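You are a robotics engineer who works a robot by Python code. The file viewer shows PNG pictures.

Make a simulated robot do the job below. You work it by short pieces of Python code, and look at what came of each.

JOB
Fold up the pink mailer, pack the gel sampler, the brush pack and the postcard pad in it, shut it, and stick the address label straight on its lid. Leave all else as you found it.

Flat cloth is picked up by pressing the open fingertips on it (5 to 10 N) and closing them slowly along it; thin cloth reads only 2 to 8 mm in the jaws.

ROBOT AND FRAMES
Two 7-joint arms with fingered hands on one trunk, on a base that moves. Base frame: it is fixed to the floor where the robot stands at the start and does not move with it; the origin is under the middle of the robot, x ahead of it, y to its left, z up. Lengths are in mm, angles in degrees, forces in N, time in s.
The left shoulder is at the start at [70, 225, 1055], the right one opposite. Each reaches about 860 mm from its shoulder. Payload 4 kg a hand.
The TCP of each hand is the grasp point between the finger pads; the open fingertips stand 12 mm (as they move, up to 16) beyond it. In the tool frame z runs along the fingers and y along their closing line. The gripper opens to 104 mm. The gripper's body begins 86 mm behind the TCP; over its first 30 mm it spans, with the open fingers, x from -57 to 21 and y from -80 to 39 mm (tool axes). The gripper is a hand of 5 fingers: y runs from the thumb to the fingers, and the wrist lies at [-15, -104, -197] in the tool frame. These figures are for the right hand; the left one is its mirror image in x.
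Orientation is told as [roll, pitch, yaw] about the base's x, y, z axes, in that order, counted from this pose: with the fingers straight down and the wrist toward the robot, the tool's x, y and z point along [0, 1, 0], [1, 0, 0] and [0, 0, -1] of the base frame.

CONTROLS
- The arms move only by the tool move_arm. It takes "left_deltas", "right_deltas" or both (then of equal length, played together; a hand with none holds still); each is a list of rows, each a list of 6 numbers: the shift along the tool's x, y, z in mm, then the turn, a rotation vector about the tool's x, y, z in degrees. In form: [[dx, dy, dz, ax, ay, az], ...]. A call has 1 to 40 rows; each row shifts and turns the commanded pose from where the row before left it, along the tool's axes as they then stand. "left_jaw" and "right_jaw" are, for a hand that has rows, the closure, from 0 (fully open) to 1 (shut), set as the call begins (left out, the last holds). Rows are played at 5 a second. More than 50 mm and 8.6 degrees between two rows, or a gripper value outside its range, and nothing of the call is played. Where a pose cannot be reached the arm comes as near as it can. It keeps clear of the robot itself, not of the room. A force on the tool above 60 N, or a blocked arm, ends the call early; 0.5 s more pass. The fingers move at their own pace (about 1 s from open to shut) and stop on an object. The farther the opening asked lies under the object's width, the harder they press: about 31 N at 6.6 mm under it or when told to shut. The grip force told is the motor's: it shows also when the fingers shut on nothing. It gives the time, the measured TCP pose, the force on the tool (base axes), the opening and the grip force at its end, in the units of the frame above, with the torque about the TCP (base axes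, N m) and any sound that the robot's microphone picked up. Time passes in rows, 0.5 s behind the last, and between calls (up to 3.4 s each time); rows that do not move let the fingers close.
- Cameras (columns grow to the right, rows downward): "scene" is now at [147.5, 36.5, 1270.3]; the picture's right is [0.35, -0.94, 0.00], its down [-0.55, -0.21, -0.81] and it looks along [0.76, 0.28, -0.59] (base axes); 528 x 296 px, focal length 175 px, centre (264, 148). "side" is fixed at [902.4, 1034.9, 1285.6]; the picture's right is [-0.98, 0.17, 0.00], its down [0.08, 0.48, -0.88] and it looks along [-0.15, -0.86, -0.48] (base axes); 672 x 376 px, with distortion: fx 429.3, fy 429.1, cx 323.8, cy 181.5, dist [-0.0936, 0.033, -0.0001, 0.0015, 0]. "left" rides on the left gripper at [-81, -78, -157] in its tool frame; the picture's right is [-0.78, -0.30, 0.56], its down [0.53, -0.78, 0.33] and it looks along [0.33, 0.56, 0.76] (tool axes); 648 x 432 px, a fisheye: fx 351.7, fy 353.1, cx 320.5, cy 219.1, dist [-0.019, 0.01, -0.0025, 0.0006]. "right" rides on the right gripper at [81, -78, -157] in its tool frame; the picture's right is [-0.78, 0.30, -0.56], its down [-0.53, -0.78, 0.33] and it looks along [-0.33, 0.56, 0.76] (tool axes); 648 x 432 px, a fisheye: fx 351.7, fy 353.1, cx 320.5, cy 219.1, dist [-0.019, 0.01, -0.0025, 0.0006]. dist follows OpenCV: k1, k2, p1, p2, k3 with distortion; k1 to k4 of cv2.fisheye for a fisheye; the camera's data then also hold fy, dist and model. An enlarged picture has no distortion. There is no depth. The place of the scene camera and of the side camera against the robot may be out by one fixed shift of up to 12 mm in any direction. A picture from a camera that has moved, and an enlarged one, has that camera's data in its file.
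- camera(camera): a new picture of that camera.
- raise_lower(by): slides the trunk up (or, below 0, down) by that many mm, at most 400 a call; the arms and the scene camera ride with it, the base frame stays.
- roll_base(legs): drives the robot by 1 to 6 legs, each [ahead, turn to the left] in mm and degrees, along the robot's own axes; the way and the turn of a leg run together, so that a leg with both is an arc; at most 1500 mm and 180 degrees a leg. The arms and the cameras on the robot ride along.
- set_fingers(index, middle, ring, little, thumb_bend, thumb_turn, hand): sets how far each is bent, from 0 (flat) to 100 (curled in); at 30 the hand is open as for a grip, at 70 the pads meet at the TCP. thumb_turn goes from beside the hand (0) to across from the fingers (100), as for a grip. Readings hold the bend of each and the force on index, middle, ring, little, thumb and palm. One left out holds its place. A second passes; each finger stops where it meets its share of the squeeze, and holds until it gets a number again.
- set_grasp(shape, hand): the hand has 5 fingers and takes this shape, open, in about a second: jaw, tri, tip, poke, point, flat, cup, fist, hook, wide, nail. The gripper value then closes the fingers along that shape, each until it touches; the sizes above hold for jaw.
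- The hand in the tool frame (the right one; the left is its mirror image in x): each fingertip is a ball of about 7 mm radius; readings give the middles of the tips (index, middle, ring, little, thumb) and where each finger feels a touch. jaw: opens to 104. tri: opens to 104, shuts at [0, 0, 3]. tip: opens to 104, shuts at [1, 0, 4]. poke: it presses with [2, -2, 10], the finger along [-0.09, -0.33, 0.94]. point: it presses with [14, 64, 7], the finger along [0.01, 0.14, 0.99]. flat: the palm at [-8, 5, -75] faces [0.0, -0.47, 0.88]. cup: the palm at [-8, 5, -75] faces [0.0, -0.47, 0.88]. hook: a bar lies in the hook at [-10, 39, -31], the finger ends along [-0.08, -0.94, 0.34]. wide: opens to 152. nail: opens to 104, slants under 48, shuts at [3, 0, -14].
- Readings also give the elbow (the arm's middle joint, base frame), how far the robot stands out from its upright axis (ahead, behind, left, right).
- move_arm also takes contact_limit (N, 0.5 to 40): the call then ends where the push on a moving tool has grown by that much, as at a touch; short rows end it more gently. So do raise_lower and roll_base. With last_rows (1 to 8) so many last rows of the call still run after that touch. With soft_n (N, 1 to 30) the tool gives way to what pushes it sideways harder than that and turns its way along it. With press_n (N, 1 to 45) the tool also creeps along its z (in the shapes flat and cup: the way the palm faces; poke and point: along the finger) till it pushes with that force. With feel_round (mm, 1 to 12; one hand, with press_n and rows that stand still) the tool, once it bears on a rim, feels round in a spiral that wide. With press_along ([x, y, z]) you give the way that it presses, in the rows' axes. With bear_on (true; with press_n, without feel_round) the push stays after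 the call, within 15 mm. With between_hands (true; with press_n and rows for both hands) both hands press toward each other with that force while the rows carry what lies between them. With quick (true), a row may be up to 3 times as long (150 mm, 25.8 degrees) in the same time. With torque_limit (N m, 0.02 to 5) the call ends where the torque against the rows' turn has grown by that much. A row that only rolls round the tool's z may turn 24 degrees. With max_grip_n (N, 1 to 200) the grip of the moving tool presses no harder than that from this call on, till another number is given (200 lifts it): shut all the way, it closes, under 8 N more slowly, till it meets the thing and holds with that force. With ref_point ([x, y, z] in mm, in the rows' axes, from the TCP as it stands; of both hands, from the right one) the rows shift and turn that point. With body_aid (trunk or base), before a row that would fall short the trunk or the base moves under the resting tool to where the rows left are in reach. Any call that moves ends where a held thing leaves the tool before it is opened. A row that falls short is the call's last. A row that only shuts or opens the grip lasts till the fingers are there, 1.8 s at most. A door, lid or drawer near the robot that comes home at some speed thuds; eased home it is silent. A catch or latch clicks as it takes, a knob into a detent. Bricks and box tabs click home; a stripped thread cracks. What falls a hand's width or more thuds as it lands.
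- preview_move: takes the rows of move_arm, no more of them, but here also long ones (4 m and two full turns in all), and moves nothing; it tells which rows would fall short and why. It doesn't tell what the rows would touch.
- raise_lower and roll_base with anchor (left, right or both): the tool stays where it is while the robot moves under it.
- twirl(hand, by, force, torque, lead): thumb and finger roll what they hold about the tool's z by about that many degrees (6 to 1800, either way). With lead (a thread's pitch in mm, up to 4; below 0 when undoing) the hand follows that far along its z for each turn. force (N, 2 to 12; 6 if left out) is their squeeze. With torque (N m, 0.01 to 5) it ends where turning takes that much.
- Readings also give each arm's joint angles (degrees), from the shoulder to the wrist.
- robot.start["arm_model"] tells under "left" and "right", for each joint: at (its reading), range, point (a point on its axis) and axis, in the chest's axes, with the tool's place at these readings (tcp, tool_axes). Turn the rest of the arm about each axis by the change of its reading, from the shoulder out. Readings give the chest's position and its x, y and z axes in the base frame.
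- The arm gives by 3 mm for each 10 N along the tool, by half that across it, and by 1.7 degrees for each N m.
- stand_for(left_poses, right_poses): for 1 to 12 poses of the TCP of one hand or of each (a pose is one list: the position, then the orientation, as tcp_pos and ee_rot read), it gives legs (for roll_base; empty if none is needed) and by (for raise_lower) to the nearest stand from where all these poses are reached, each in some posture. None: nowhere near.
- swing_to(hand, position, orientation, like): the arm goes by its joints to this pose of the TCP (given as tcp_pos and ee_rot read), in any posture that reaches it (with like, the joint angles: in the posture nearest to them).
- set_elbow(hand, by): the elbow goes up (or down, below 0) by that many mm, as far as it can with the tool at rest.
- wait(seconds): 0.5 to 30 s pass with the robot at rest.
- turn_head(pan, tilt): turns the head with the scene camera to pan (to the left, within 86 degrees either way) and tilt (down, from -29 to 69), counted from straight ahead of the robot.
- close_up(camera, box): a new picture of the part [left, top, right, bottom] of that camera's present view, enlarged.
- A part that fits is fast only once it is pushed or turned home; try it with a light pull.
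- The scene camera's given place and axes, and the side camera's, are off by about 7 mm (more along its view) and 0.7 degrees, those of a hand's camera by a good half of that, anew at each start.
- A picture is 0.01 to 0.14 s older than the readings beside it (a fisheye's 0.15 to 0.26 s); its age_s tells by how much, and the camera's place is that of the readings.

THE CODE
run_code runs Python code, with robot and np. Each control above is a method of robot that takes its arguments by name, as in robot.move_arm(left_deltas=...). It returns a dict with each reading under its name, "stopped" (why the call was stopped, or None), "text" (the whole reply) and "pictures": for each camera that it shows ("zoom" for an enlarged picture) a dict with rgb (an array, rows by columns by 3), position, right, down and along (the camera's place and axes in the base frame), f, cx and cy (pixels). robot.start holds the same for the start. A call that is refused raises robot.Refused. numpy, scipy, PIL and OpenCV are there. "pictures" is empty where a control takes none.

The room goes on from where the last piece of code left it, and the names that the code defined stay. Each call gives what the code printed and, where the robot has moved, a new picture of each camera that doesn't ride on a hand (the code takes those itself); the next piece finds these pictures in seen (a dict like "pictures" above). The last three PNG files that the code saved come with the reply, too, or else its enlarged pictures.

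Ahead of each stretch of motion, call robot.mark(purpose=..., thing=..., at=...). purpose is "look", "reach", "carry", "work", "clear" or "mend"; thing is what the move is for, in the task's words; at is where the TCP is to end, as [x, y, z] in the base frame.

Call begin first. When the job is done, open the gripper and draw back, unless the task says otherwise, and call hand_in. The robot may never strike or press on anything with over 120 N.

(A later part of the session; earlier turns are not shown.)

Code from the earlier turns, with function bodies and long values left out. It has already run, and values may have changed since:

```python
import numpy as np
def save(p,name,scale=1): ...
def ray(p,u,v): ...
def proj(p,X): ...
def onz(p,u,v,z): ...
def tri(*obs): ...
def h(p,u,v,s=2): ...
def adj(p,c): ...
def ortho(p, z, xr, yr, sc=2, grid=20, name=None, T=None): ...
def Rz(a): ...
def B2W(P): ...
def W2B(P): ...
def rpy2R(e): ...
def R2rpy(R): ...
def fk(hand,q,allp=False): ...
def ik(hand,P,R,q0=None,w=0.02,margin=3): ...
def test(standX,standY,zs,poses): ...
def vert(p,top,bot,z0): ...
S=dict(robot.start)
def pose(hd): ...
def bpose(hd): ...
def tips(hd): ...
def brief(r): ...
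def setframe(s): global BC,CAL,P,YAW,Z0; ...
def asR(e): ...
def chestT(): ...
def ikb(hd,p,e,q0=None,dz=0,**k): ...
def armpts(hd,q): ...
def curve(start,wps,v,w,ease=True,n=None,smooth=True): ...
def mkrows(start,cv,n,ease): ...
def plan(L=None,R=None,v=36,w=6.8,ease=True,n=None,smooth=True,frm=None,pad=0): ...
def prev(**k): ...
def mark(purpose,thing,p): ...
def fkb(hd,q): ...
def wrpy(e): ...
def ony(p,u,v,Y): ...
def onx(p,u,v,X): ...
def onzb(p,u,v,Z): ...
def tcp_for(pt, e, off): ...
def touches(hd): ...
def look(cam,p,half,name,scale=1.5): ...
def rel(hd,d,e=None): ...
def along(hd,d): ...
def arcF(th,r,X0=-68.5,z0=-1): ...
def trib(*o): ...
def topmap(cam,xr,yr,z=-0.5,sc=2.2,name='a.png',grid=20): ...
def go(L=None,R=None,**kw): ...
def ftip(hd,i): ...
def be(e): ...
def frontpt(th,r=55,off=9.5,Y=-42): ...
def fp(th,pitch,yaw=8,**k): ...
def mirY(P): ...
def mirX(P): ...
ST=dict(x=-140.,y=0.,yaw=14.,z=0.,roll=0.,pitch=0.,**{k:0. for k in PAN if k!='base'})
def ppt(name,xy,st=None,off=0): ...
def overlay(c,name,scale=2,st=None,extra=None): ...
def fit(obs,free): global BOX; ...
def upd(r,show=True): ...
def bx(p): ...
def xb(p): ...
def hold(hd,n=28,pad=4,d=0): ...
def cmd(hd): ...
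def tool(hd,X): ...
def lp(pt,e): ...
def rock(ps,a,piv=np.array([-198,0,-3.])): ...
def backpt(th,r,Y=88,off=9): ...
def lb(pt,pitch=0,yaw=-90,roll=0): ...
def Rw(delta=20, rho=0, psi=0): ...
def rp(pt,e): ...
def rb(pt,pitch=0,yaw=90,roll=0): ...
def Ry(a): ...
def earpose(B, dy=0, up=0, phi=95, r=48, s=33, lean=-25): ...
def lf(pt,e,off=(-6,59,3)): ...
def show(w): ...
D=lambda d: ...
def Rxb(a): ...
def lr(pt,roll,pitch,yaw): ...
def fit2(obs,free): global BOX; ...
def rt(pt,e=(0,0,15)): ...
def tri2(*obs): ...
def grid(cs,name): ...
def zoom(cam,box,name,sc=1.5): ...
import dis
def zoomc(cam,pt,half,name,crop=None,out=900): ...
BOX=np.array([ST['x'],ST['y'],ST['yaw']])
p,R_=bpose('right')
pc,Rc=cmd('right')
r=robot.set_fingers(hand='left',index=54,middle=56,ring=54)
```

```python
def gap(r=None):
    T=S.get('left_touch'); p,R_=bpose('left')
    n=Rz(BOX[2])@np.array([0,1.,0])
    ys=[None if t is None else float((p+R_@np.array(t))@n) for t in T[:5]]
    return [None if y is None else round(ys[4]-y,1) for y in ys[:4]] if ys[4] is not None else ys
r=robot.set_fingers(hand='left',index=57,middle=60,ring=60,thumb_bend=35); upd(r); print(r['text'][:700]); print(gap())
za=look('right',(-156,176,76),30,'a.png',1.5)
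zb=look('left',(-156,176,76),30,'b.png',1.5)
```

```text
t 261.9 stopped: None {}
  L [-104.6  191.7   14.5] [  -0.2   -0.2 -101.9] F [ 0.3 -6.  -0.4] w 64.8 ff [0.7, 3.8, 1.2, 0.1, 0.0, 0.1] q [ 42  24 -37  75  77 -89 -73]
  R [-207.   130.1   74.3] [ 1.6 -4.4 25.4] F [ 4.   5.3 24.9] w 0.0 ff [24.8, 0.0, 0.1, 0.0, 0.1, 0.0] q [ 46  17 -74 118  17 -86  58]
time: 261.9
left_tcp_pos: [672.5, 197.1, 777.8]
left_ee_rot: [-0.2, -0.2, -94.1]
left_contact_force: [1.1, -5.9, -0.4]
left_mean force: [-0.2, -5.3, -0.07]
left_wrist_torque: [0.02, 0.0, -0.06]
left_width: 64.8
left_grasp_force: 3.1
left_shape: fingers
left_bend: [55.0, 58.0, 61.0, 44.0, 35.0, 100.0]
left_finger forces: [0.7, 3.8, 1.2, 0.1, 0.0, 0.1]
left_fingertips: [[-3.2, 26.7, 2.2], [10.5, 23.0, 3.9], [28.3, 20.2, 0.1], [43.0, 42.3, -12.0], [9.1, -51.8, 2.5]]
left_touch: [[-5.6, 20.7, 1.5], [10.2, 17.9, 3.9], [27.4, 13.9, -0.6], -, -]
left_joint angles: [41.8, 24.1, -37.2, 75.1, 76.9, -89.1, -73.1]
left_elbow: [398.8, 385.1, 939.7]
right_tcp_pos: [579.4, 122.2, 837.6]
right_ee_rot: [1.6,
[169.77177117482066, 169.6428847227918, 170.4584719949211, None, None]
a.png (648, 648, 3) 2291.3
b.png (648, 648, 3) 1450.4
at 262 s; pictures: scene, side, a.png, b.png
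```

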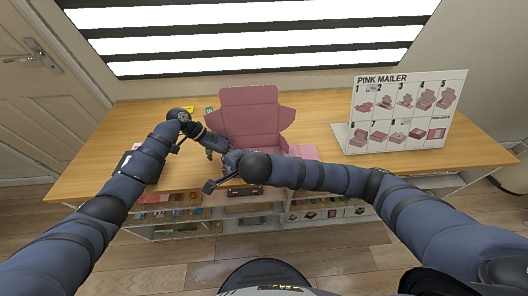

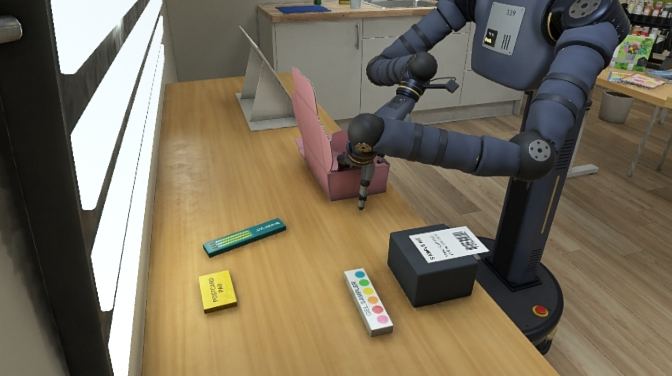

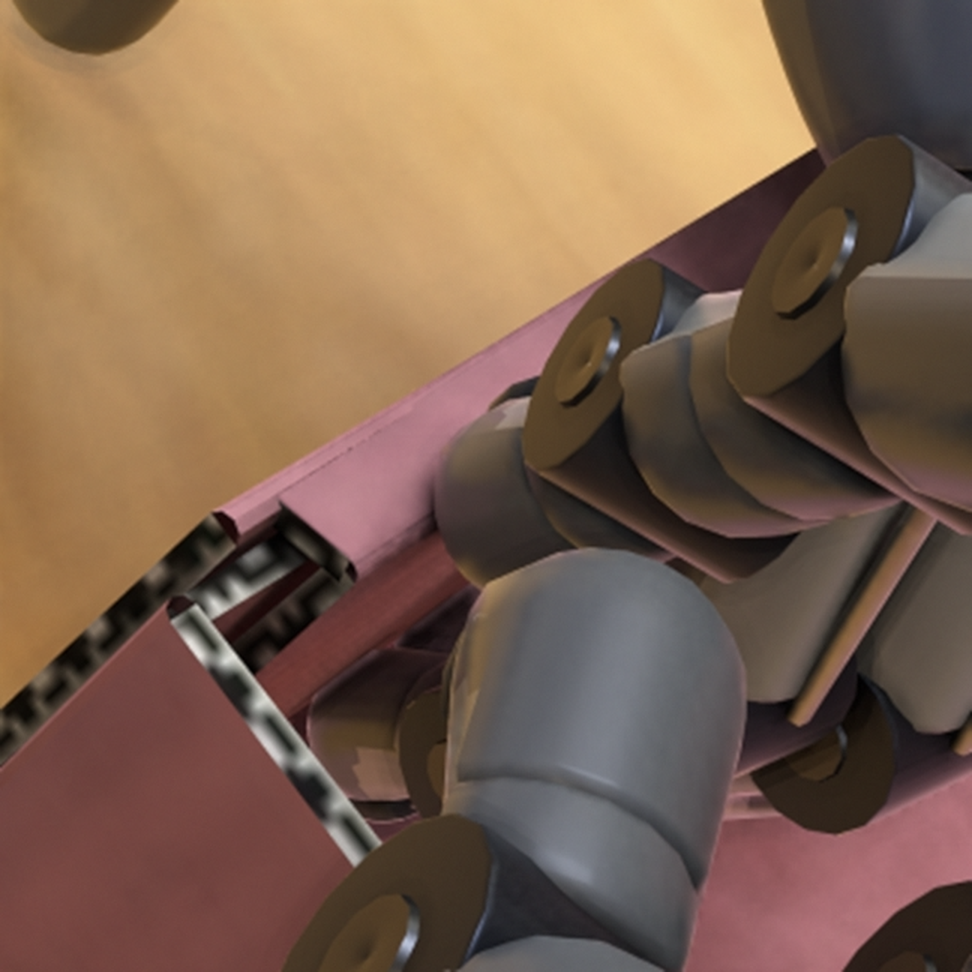

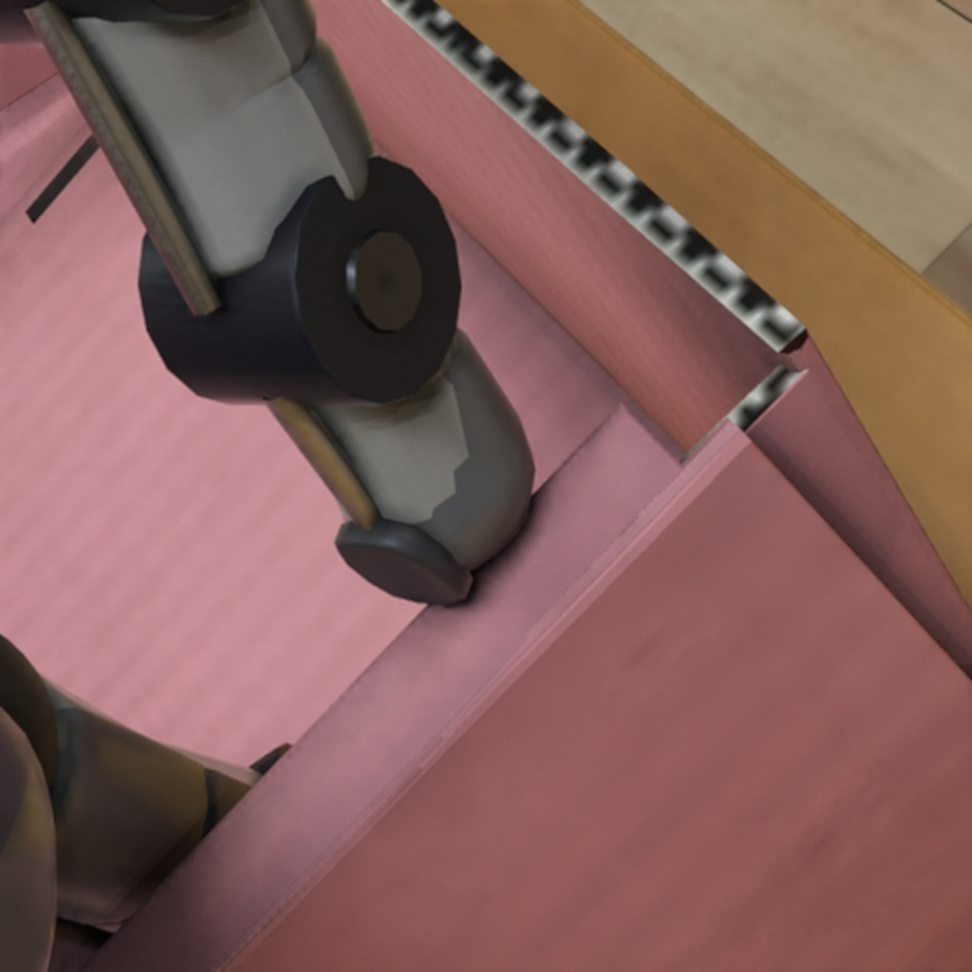

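```python
r=robot.set_fingers(hand='left',thumb_bend=82); upd(r); print(r['text'][:700]); print(gap())
za=look('right',(-156,176,76),30,'a.png',1.5)
zb=look('left',(-156,176,76),30,'b.png',1.5)
```

```text
t 263.2 stopped: None {}
  L [-102.7  196.2   13.2] [  -0.1   -0.2 -101.9] F [ 1.5  3.1 -1.1] w 5.5 ff [2.3, 8.9, 3.0, 0.0, 16.5, 0.0] q [ 42  24 -37  75  77 -89 -73]
  R [-207.7  129.8   75.2] [ 1.3 -4.4 25.4] F [ 3.8  4.2 25.6] w 96.0 ff [25.9, 0.1, 0.0, 0.0, 0.0, 0.0] q [ 46  17 -74 118  17 -86  58]
time: 263.2
left_tcp_pos: [673.7, 201.8, 776.5]
left_ee_rot: [-0.1, -0.2, -94.1]
left_contact_force: [1.1, 3.3, -1.1]
left_mean force: [0.04, -3.71, -0.4]
left_wrist_torque: [-0.13, 0.03, -0.2]
left_width: 5.5
left_grasp_force: 15.7
left_shape: fingers
left_bend: [54.0, 55.0, 58.0, 44.0, 80.0, 100.0]
left_finger forces: [2.3, 8.9, 3.0, 0.0, 16.5, 0.0]
left_fingertips: [[-2.8, 30.0, 0.3], [12.1, 25.7, 4.2], [28.3, 23.2, 0.0], [41.3, 43.4, -13.1], [-3.1, 9.7, -4.1]]
left_touch: [[-4.7, 25.1, 0.9], [11.3, 22.6, 4.4], [26.6, 17.3, 0.1], -, [-0.3, 14.5, -3.8]]
left_joint angles: [41.8, 24.3, -37.0, 74.9, 76.9, -89.2, -73.4]
left_elbow: [400.1, 383.5, 940.5]
right_tcp_pos: [578.7, 121.8, 838.5]
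ri
[9.6, 10.1, 7.7, None]
a.png (648, 648, 3) 2291.3
b.png (648, 648, 3) 1449.0
at 263 s; pictures: scene, side, a.png, b.png
```

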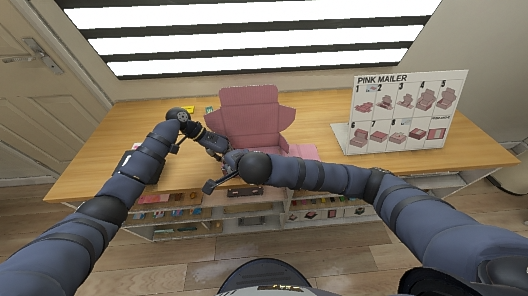

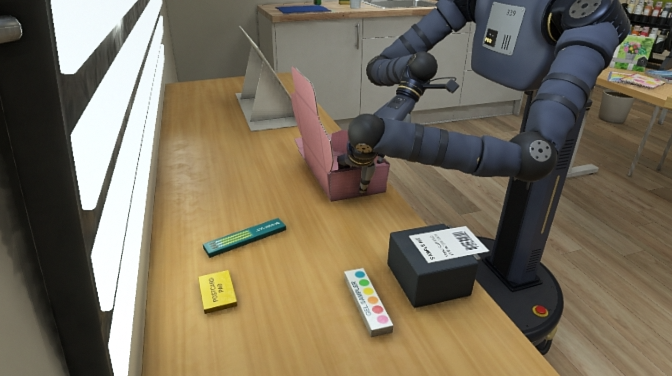

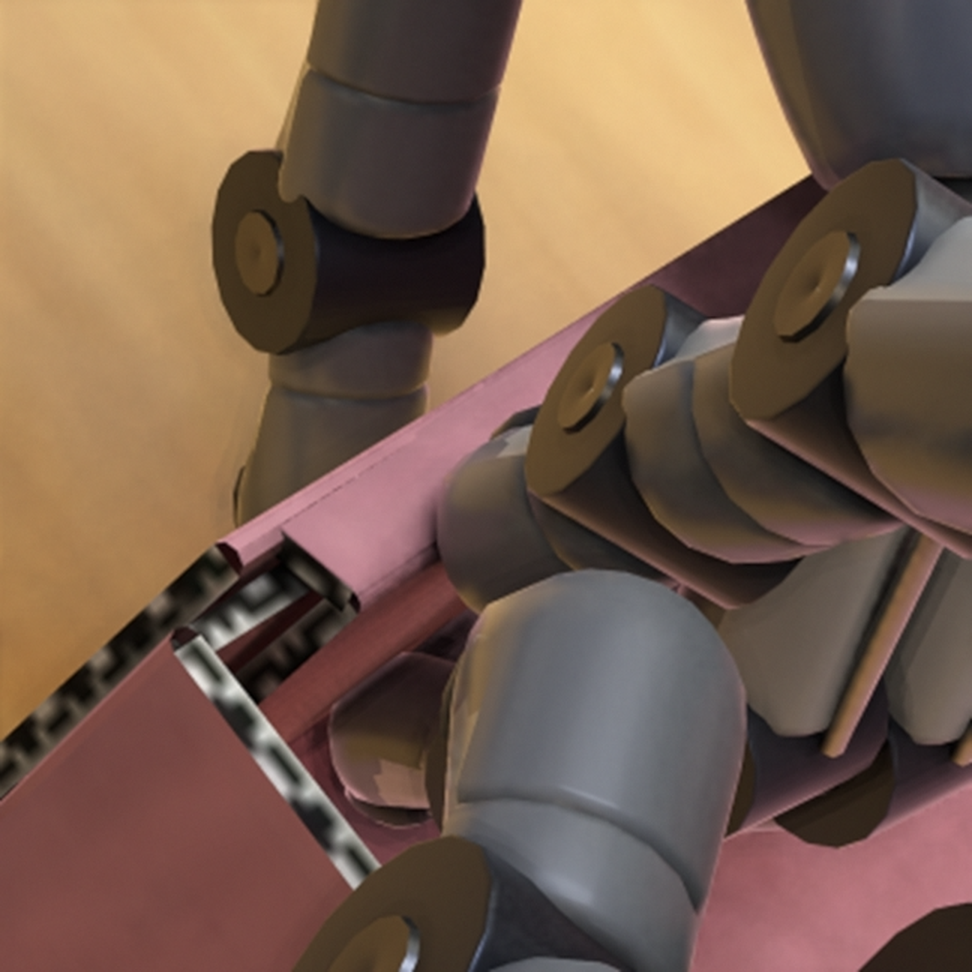

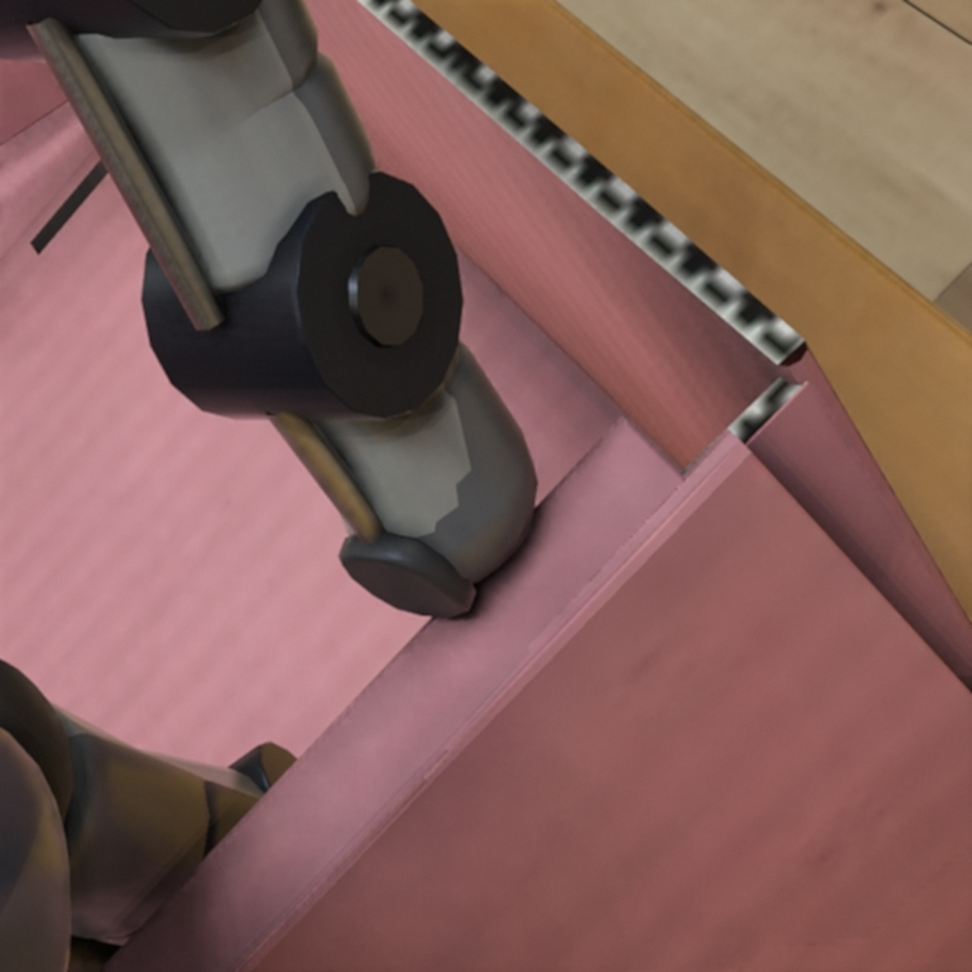

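```python
r=robot.set_fingers(hand='left',index=51,middle=52,ring=54,thumb_bend=78); upd(r)
pc,Rc=cmd('right'); print(pc,R2rpy(Rc))
mark('work','mailer left roll-over strip',pc+np.array([-3,-4.5,0]))
r=go(R=[(pc+np.array([-3,-4.5,0]),Rc)],n=3,pad=5,frm={'right':(pc,Rc)},press_n=44,bear_on=True,press_along=[0,0,1])
print(tips('right')[0], r.get('right_touch'), r.get('left_touch'))
za=look('right',(-156,176,76),30,'a.png',1.5)
zb=look('left',(-156,176,76),30,'b.png',1.5)
zc=look('side',(-100,150,40),110,'c.png',1.5)
```

```text
t 265.2 stopped: None {}
  L [-103.4  194.9   14.8] [  -0.1   -0.2 -101.8] F [-0.5 -1.9  1. ] w 12.5 ff [0.1, 1.8, 0.2, 0.1, 0.0, 0.1] q [ 42  24 -37  75  77 -89 -73]
  R [-206.9  127.5   74.8] [ 1.3 -4.4 24.9] F [ 2.4 -0.5 26.3] w 96.0 ff [26.2, 0.0, 0.1, 0.1, 0.0, 0.0] q [ 46  17 -74 118  17 -86  58]
[-206.92  127.49   61.67] [ 1.3  -4.4  24.92]
t 267.4 stopped: None {}
  L [-105.1  194.7   13.5] [   0.    -0.1 -101.8] F [-0.2 -0.1 -0.3] w 12.3 ff [0.1, 0.4, 0.0, 0.1, 0.0, 0.0] q [ 42  24 -37  75  77 -89 -73]
  R [-213.7  127.    64.2] [ 2.3 -7.1 25.7] F [-6.6 -1.  38.4] w 0.0 ff [38.7, 0.0, 0.0, 0.0, 0.0, 0.1] q [ 44  19 -75 119  13 -82  59]
  >> ["right joints allow a turn about the tool's z of: [40.0, -230.0]"]
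[-159.34  171.89   77.46] [[18.7, 75.1, 0.2], None, None, None, None] [None, [12.0, 22.6, 3.3], None, None, None]
a.png (648, 648, 3) 2294.9
b.png (648, 648, 3) 1459.1
c.png (378, 672, 3) 1739.4
at 268 s; pictures: scene, side, a.png, b.png, c.png
```

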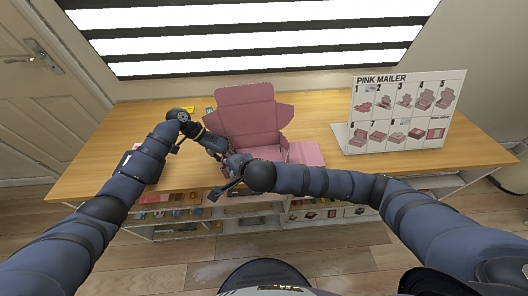

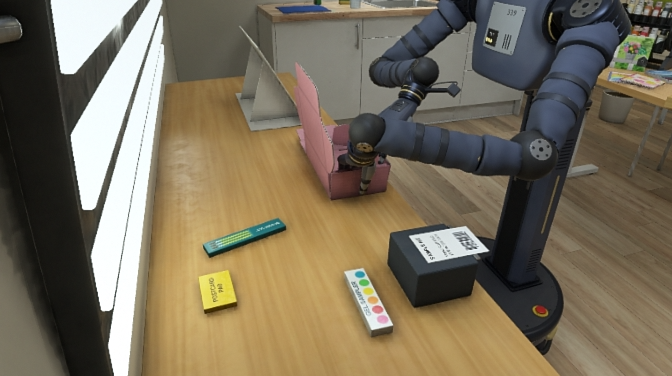

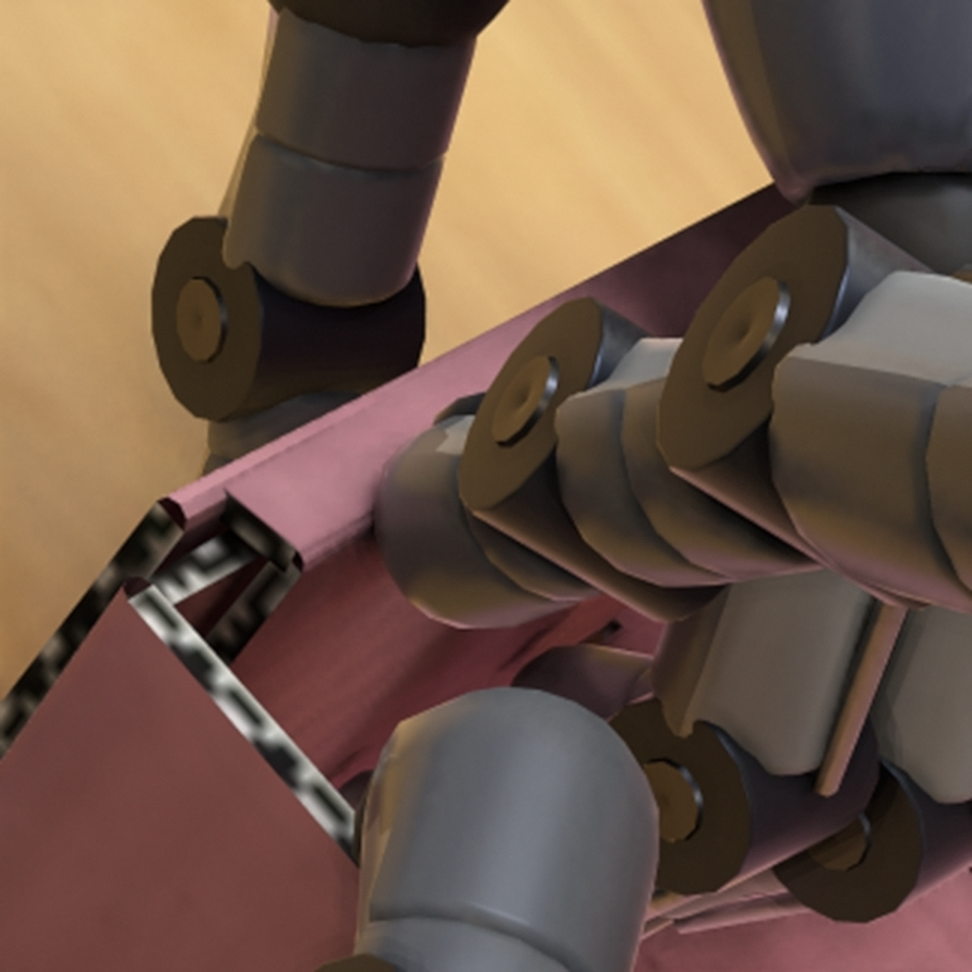

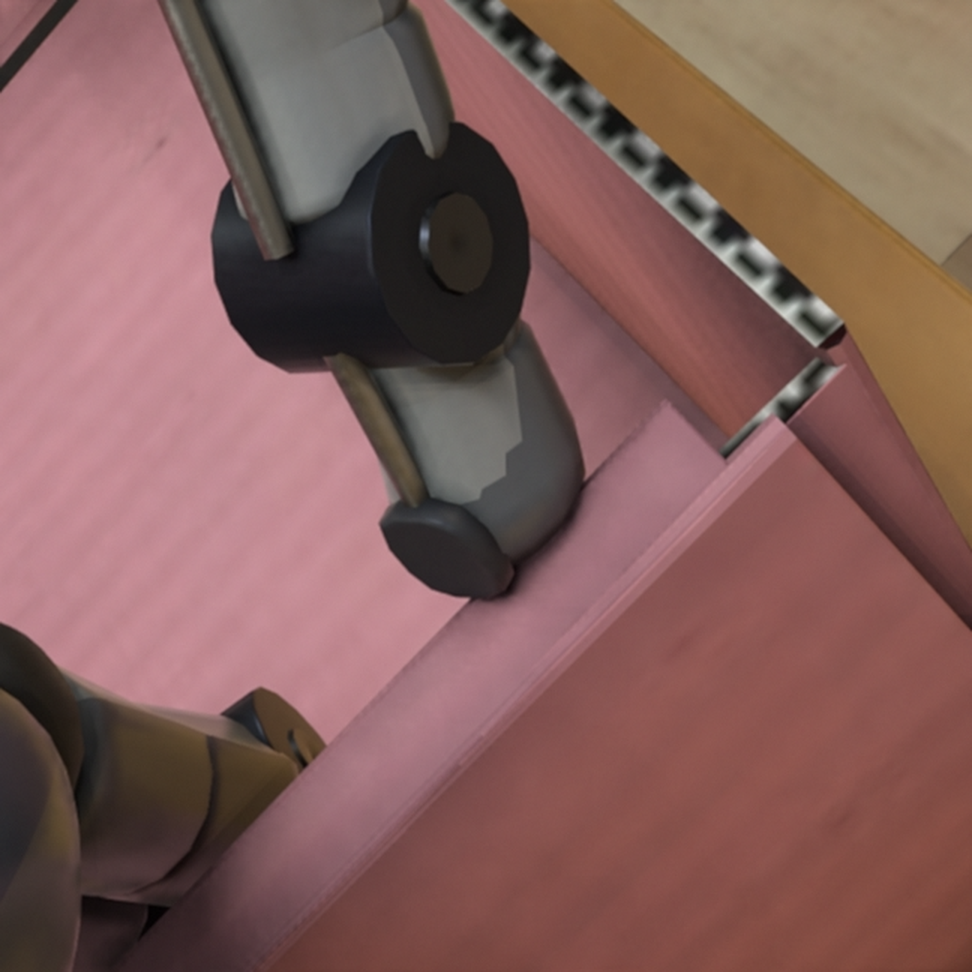

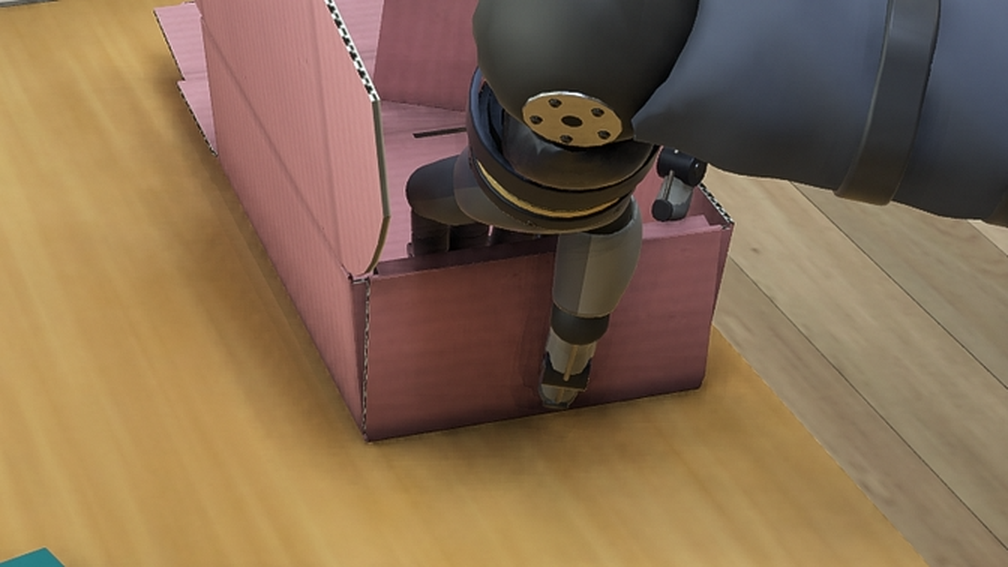

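```python
pc,Rc=cmd('right')
r=go(R=[(pc+np.array([-2,-7,0]),Rc)],n=3,pad=2,frm={'right':(pc,Rc)},press_n=44,bear_on=True,press_along=[0,0,1])
print(tips('right')[0], r.get('right_touch'), r.get('left_touch'))
za=look('right',(-156,172,76),30,'a.png',1.5)
mark('work','mailer left roll-over tabs',bpose('left')[0])
r=robot.set_fingers(hand='left',index=55,middle=56,ring=59,thumb_bend=84); upd(r); print([l for l in r['text'].split('\n') if 'click' in l or 'sound' in l or 'heard' in l])
zb=look('right',(-156,172,76),30,'b.png',1.5)
zc=look('side',(-100,150,40),110,'c.png',1.5)
```

```text
t 269.0 stopped: None {}
  L [-104.3  193.3   14.9] [   0.    -0.1 -101.8] F [-1.1 -2.3  0.4] w 11.0 ff [0.8, 1.0, 0.0, 0.1, 0.0, 0.1] q [ 42  24 -37  75  77 -89 -73]
  R [-215.6  120.8   61. ] [ 2.3 -7.9 26.1] F [-6.9 -1.1 41.4] w 0.0 ff [41.8, 0.0, 0.0, 0.0, 0.0, 0.0] q [ 43  21 -75 120  12 -81  59]
  >> ["right joints allow a turn about the tool's z of: [40.0, -230.0]"]
[-157.37  165.72   76.46] [[18.2, 79.3, -1.1], None, None, None, None] [[-5.6, 26.3, 1.8], [9.5, 22.9, 5.7], None, None, None]
a.png (648, 648, 3) 2298.6
t 270.3 stopped: None {'heard': 'click, click'}
  L [-104.5  192.4   14.9] [   0.    -0.2 -102. ] F [ 3.  -5.6 -0.6] w 7.8 ff [10.6, 8.3, 7.3, 0.0, 21.0, 0.1] q [ 42  24 -37  74  77 -89 -74]
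  R [-215.4  120.4   60.6] [ 2.4 -7.9 26.1] F [-7.4 -0.9 40.4] w 0.0 ff [41.6, 0.0, 0.0, 0.0, 0.0, 0.0] q [ 43  21 -75 120  12 -81  59]
['heard: click, click']
b.png (648, 648, 3) 2287.7
c.png (378, 672, 3) 1739.4
at 270 s; pictures: scene, side, a.png, b.png, c.png
```

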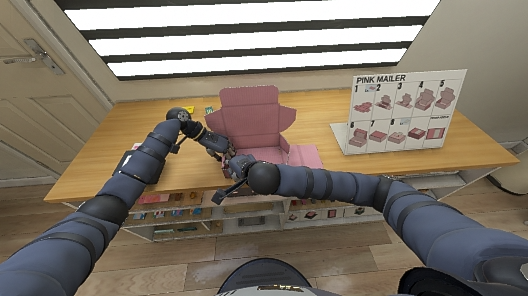

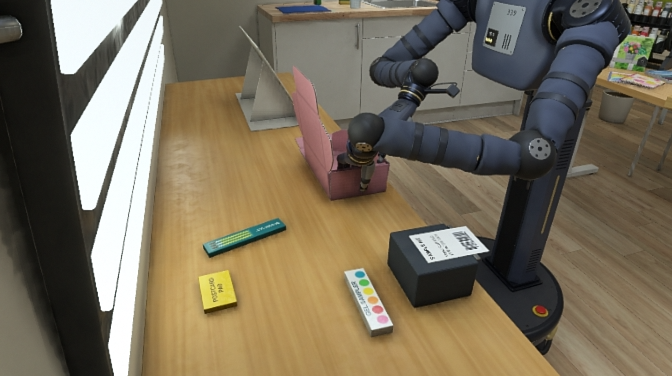

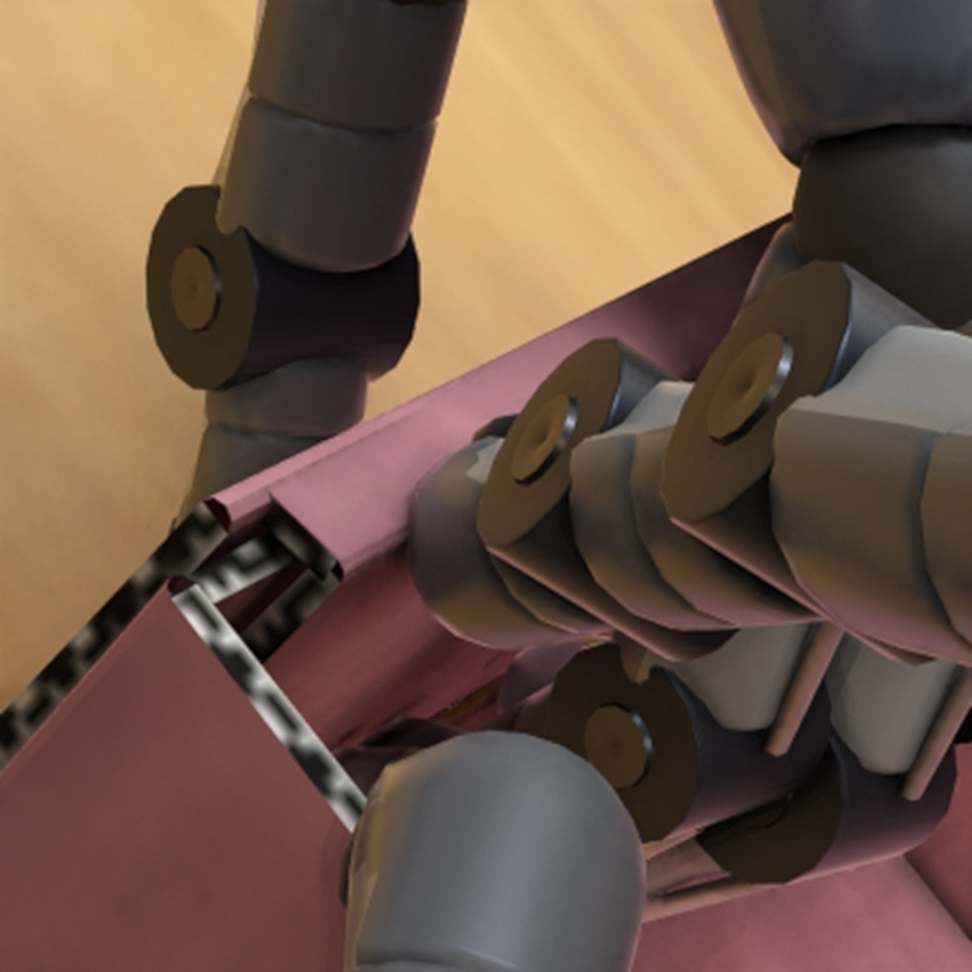

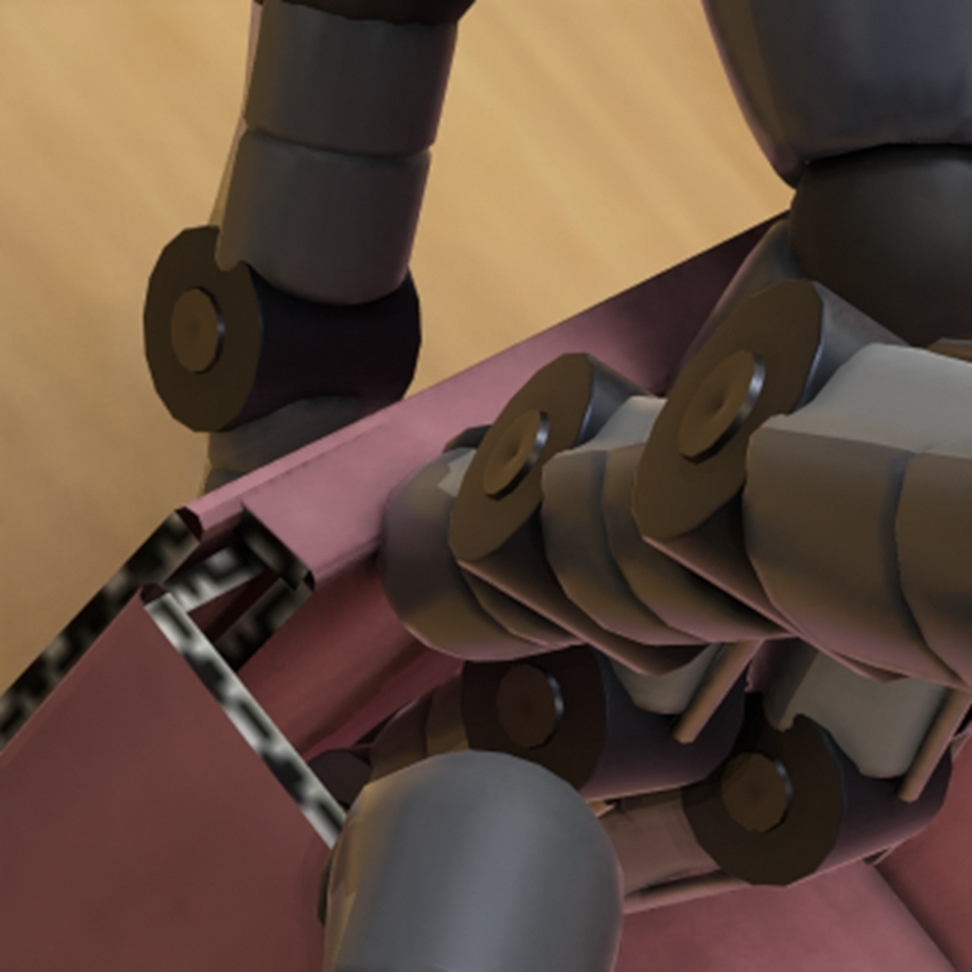

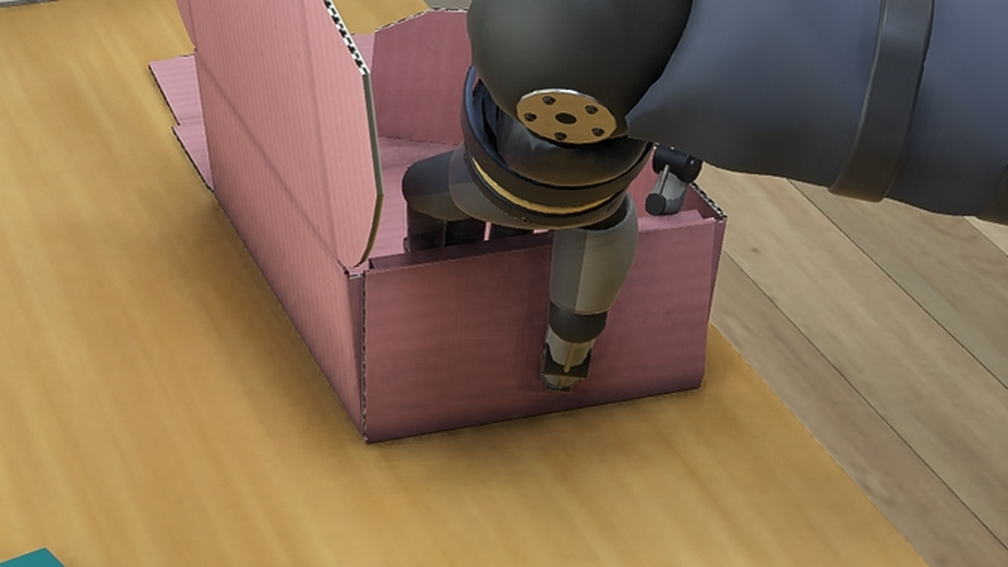

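```python
pc,Rc=cmd('right'); Rn=rpy2R((0,0,25))
p0=pc
mark('clear','mailer left roll-over strip',p0+np.array([0,-60,95]))
r=go(R=[(p0+np.array([5,13,23]),Rn),(p0+np.array([5,8,55]),Rn),(p0+np.array([5,-60,95]),rpy2R((0,0,18)))],frm={'right':(pc,Rn)},n=7)
za=look('right',(-120,100,30),130,'a.png',1.5)
zb=look('left',(-120,60,30),120,'b.png',1.5)
zc=look('side',(-100,100,40),150,'c.png',1.5)
```

```text
t 272.9 stopped: None {}
  L [-101.7  195.7   14.3] [  -0.3   -0.4 -102. ] F [-2.2  0.9  5.4] w 8.4 ff [12.8, 5.8, 4.2, 0.1, 23.3, 0.1] q [ 42  24 -37  74  77 -90 -73]
  R [-209.5   52.2  124.4] [-0.3  0.  18.1] F [-0.8  0.4  0.7] w 96.0 ff [0.0, 0.0, 0.1, 0.0, 0.0, 0.0] q [  49   24  -65  128   27 -100   59]
  >> ["right joints allow a turn about the tool's z of: [20.0, -240.0]"]
a.png (648, 648, 3) 643.2
b.png (648, 648, 3) 545.5
c.png (378, 672, 3) 1324.3
at 273 s; pictures: scene, side, a.png, b.png, c.png
```

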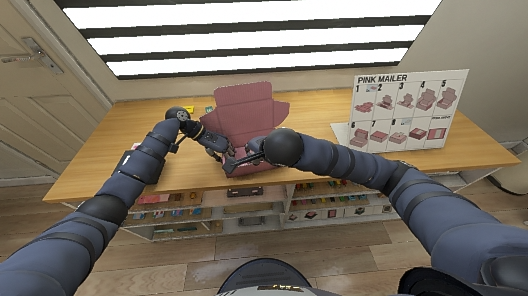

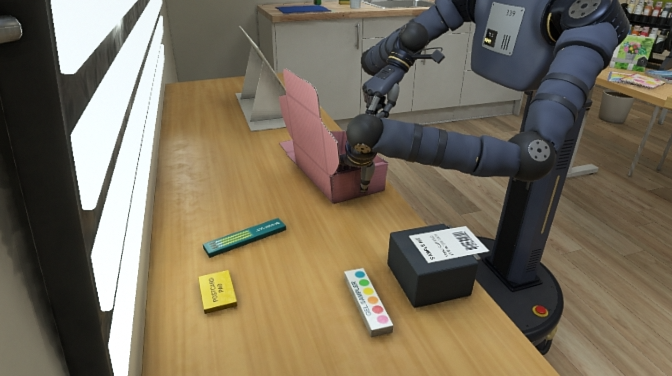

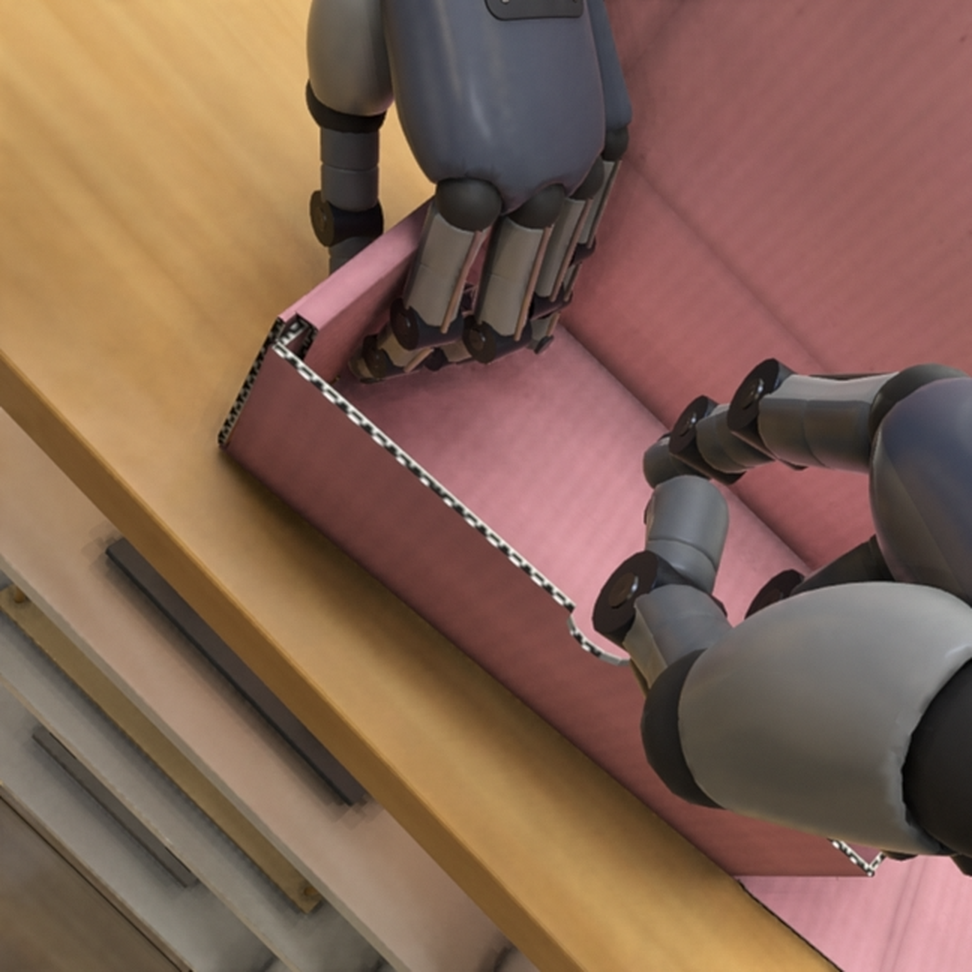

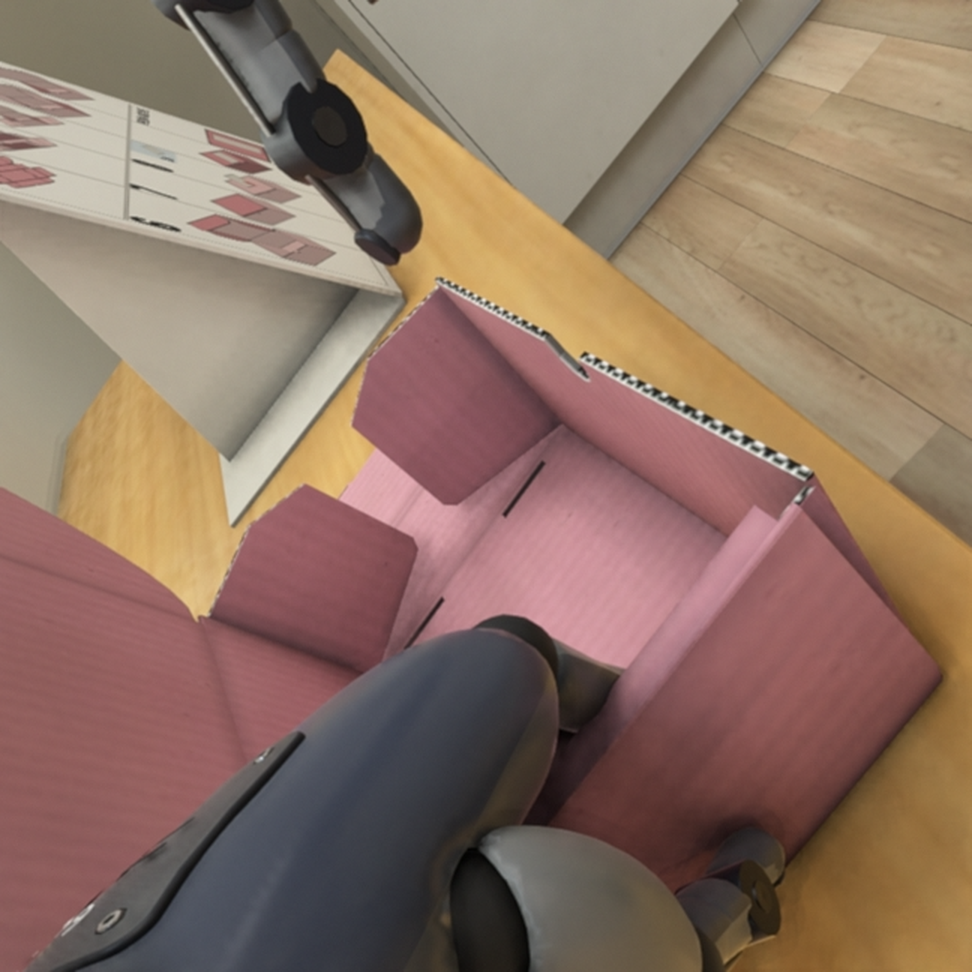

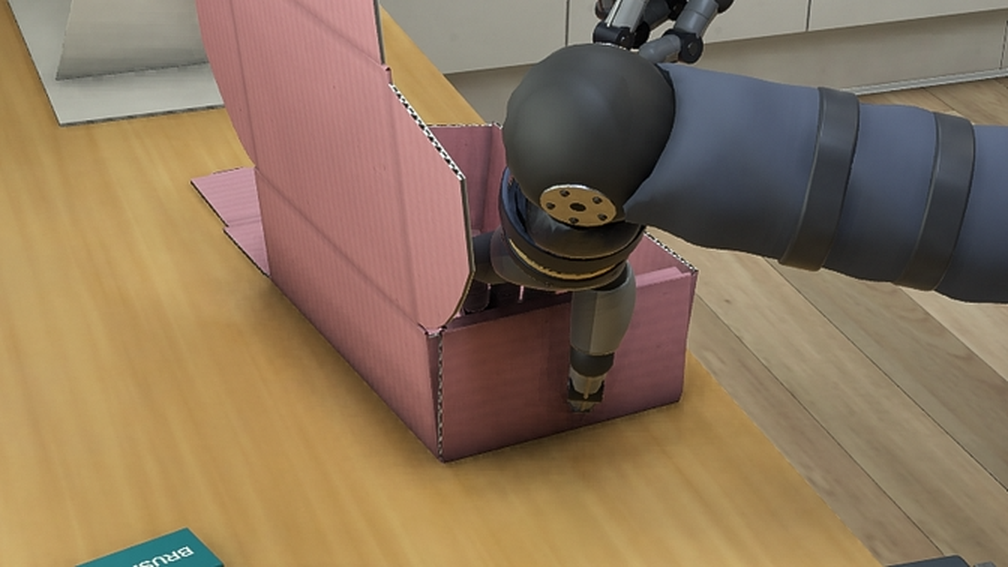

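```python
obs=[(h(zc,442,461,1.5),'oL',(70,111)),(h(zc,681,401,1.5),'oL',(-70,111)),(h(zc,190,181,1.5),'iR',(62.5,-262.5)),(h(zc,224,232,1.5),'oR',(70,-186)),
(h(za,222,445,1.5),'oL',(-70,111)),(h(za,275,345,1.5),'F',(-142,110)),(h(za,872,873,1.5),'F',(-142,-110)),
(h(zb,438,280,1.5),'F',(-142,-110)),(h(zb,812,472,1.5),'F',(-142,110)),(h(zb,942,678,1.5),'oL',(-70,111)),
(h(zb,352,425,1.5),'eFR',(-123,-174)),(h(zb,305,484,1.5),'eBR',(123,-174)),(h(zb,205,618,1.5),'B',(142,-110)),(h(zb,450,504,1.5),'eFR',(-74,-173)),(h(zb,414,540,1.5),'eBR',(74,-173))]
ST.update(oL=90,sL=85,iL=95,eFR=70,eBR=62)
try:
    fit2(obs,['x','y','yaw','z','roll','F','B','eFR','eBR'])
except Exception as ex:
    print('ERR',ex); dis.dis(fit2)
print(BOX)
```

```text
SET_FUNCTION_ATTRIBUTE   8 (closure)
                STORE_FAST               2 (f)

   8            LOAD_GLOBAL              1 (least_squares + NULL)
                LOAD_FAST                2 (f)
                LOAD_DEREF               1 (free)
                GET_ITER
                LOAD_FAST_AND_CLEAR      3 (k)
                SWAP                     2
        L1:     BUILD_LIST               0
                SWAP                     2
                GET_ITER
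        L2:     FOR_ITER                12 (to L3)
                STORE_FAST               3 (k)
                LOAD_GLOBAL              2 (ST)
                LOAD_FAST                3 (k)
                BINARY_SUBSCR
                LIST_APPEND              2
                JUMP_BACKWARD           14 (to L2)
        L3:     END_FOR
                POP_TOP
        L4:     SWAP                     2
                STORE_FAST               3 (k)
                CALL                     2
                STORE_FAST               4 (s)
                LOAD_GLOBAL              2 (ST)
                LOAD_ATTR                5 (update + NULL|self)
                LOAD_GLOBAL              7 (zip + NULL)
                LOAD_DEREF               1 (free)
                LOAD_GLOBAL              9 (map + NULL)
                LOAD_GLOBAL             10 (float)
                LOAD_FAST                4 (s)
                LOAD_ATTR               12 (x)
                CALL                     2
                CALL                     2
                CALL                     1
                POP_TOP
                LOAD_GLOBAL             14 (np)
                LOAD_ATTR               17 (array + NULL|self)
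                LOAD_GLOBAL              2 (ST)
                LOAD_CONST               2 ('x')
                BINARY_SUBSCR
                LOAD_GLOBAL              2 (ST)
                LOAD_CONST               3 ('y')
                BINARY_SUBSCR
                LOAD_GLOBAL              2 (ST)
                LOAD_CONST               4 ('yaw')
                BINARY_SUBSCR
                BUILD_LIST               3
                CALL                     1
                STORE_GLOBAL             9 (BOX)

   9            LOAD_GLOBAL             21 (print + NULL)
                LOAD_DEREF               1 (free)
                GET_ITER
                LOAD_FAST_AND_CLEAR      3 (k)
                SWAP                     2
        L5:     BUILD_MAP                0
                SWAP                     2
                GET_ITER
        L6:     FOR_ITER                22 (to L7)
                STORE_FAST_LOAD_FAST    51 (k, k)
                LOAD_GLOBAL             23 (round + NULL)
                LOAD_GLOBAL              2 (ST)
                LOAD_FAST                3 (k)
                BINARY_SUBSCR
                LOAD_CONST               5 (1)
                CALL                     2
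                MAP_ADD                  2
                JUMP_BACKWARD           24 (to L6)
        L7:     END_FOR
                POP_TOP
        L8:     SWAP                     2
                STORE_FAST               3 (k)
                LOAD_CONST               6 ('res')
                LOAD_GLOBAL             14 (np)
                LOAD_ATTR               24 (linalg)
                LOAD_ATTR               27 (norm + NULL|self)
                LOAD_FAST                4 (s)
                LOAD_ATTR               28 (fun)
                LOAD_ATTR               31 (reshape + NULL|self)
                LOAD_CONST               7 (-1)
                LOAD_CONST               8 (3)
                CALL                     2
                LOAD_CONST               5 (1)
                LOAD_CONST               9 (('axis',))
                CALL_KW                  2
                LOAD_ATTR               23 (round + NULL|self)
                LOAD_CONST               5 (1)
                CALL                     1
                CALL                     3
                POP_TOP
                RETURN_CONST             0 (None)

  --    L9:     SWAP                     2
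                POP_TOP

   8            SWAP                     2
                STORE_FAST               3 (k)
                RERAISE                  0

  --   L10:     SWAP                     2
                POP_TOP

   9            SWAP                     2
                STORE_FAST               3 (k)
                RERAISE                  0
ExceptionTable:
  L1 to L4 -> L9 [5]
  L5 to L8 -> L10 [4]

Disassembly of <code object f at 0x5653d173d990, file "code127", line 3>:
  --           COPY_FREE_VARS           2

   3           RESUME                   0

   4           LOAD_GLOBAL              1 (dict + NULL)
               LOAD_GLOBAL              2 (ST)
               BUILD_TUPLE              1
               BUILD_MAP                0
               LOAD_GLOBAL              1 (dict + NULL)
               LOAD_GLOBAL              5 (zip + NULL)
               LOAD_DEREF              12 (free)
               LOAD_FAST                0 (x)
               CALL                     2
               CALL                     1
               DICT_MERGE               1
               CALL_FUNCTION_EX         1
               STORE_FAST               1 (st)
               BUILD_LIST               0
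               STORE_FAST               2 (out)

   5           LOAD_DEREF              13 (obs)
               GET_ITER
       L1:     FOR_ITER                93 (to L4)
               STORE_FAST               3 (ob)

   6           LOAD_FAST                3 (ob)
               LOAD_CONST               0 (None)
               LOAD_CONST               1 (3)
               BINARY_SLICE
               UNPACK_SEQUENCE          3
               STORE_FAST_STORE_FAST   69 (nm, xy)
               UNPACK_SEQUENCE          3
               STORE_FAST_STORE_FAST  103 (c, u)
               STORE_FAST               8 (v)
               LOAD_GLOBAL              7 (ray + NULL)
               LOAD_FAST_LOAD_FAST    103 (c, u)
               LOAD_FAST                8 (v)
               CALL                     3
               UNPACK_SEQUENCE          2
               STORE_FAST_STORE_FAST  154 (o, d)
               LOAD_GLOBAL              9 (B2W + NULL)
               LOAD_GLOBAL             11 (ppt + NULL)
               LOAD_FAST_LOAD_FAST     69 (nm, xy)
               LOAD_FAST                1 (st)
               LOAD_GLOBAL             13 (len + NULL)
               LOAD_FAST                3 (ob)
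               CALL                     1
               LOAD_CONST               1 (3)
               COMPARE_OP             148 (bool(>))
               POP_JUMP_IF_FALSE        5 (to L2)
               LOAD_FAST                3 (ob)
               LOAD_CONST               1 (3)
               BINARY_SUBSCR
               JUMP_FORWARD             1 (to L3)
       L2:     LOAD_CONST               2 (0)
       L3:     CALL                     4
               CALL                     1
               LOAD_FAST                9 (o)
               BINARY_OP               10 (-)
               STORE_FAST_LOAD_FAST   178 (Q, out)
               LOAD_GLOBAL             15 (list + NULL)
               LOAD_FAST_LOAD_FAST    186 (Q, d)
               LOAD_FAST_LOAD_FAST    186 (Q, d)
               BINARY_OP                4 (@)
               BINARY_OP                5 (*)
               BINARY_OP               10 (-)
               CALL                     1
               BINARY_OP               13 (+=)
               STORE_FAST               2 (out)
               JUMP_BACKWARD           95 (to L1)

   5   L4:     END_FOR
               POP_TOP

   7           LOAD_GLOBAL             16 (np)
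               LOAD_ATTR               19 (array + NULL|self)
               LOAD_FAST                2 (out)
               CALL                     1
               RETURN_VALUE
[-104.7   67.8   -1.4]
at 273 s; pictures: none, as the robot has not moved
```

```python
obs=[(n,xy,hh) for hh,n,xy in obs]
fit2(obs,['x','y','yaw','z','roll','F','B','eFR','eBR'])
print(BOX)
```

```text
{'x': -86.2, 'y': 75.3, 'yaw': 8.5, 'z': 0.3, 'roll': 0.2, 'F': 84.1, 'B': 84.2, 'eFR': 67.1, 'eBR': 62.3} res [2.5 2.8 1.4 2.2 3.2 2.7 1.1 0.9 1.  1.3 1.2 1.9 1.7 0.9 3. ]
[-86.15  75.29   8.52]
at 273 s; pictures: none, as the robot has not moved
```

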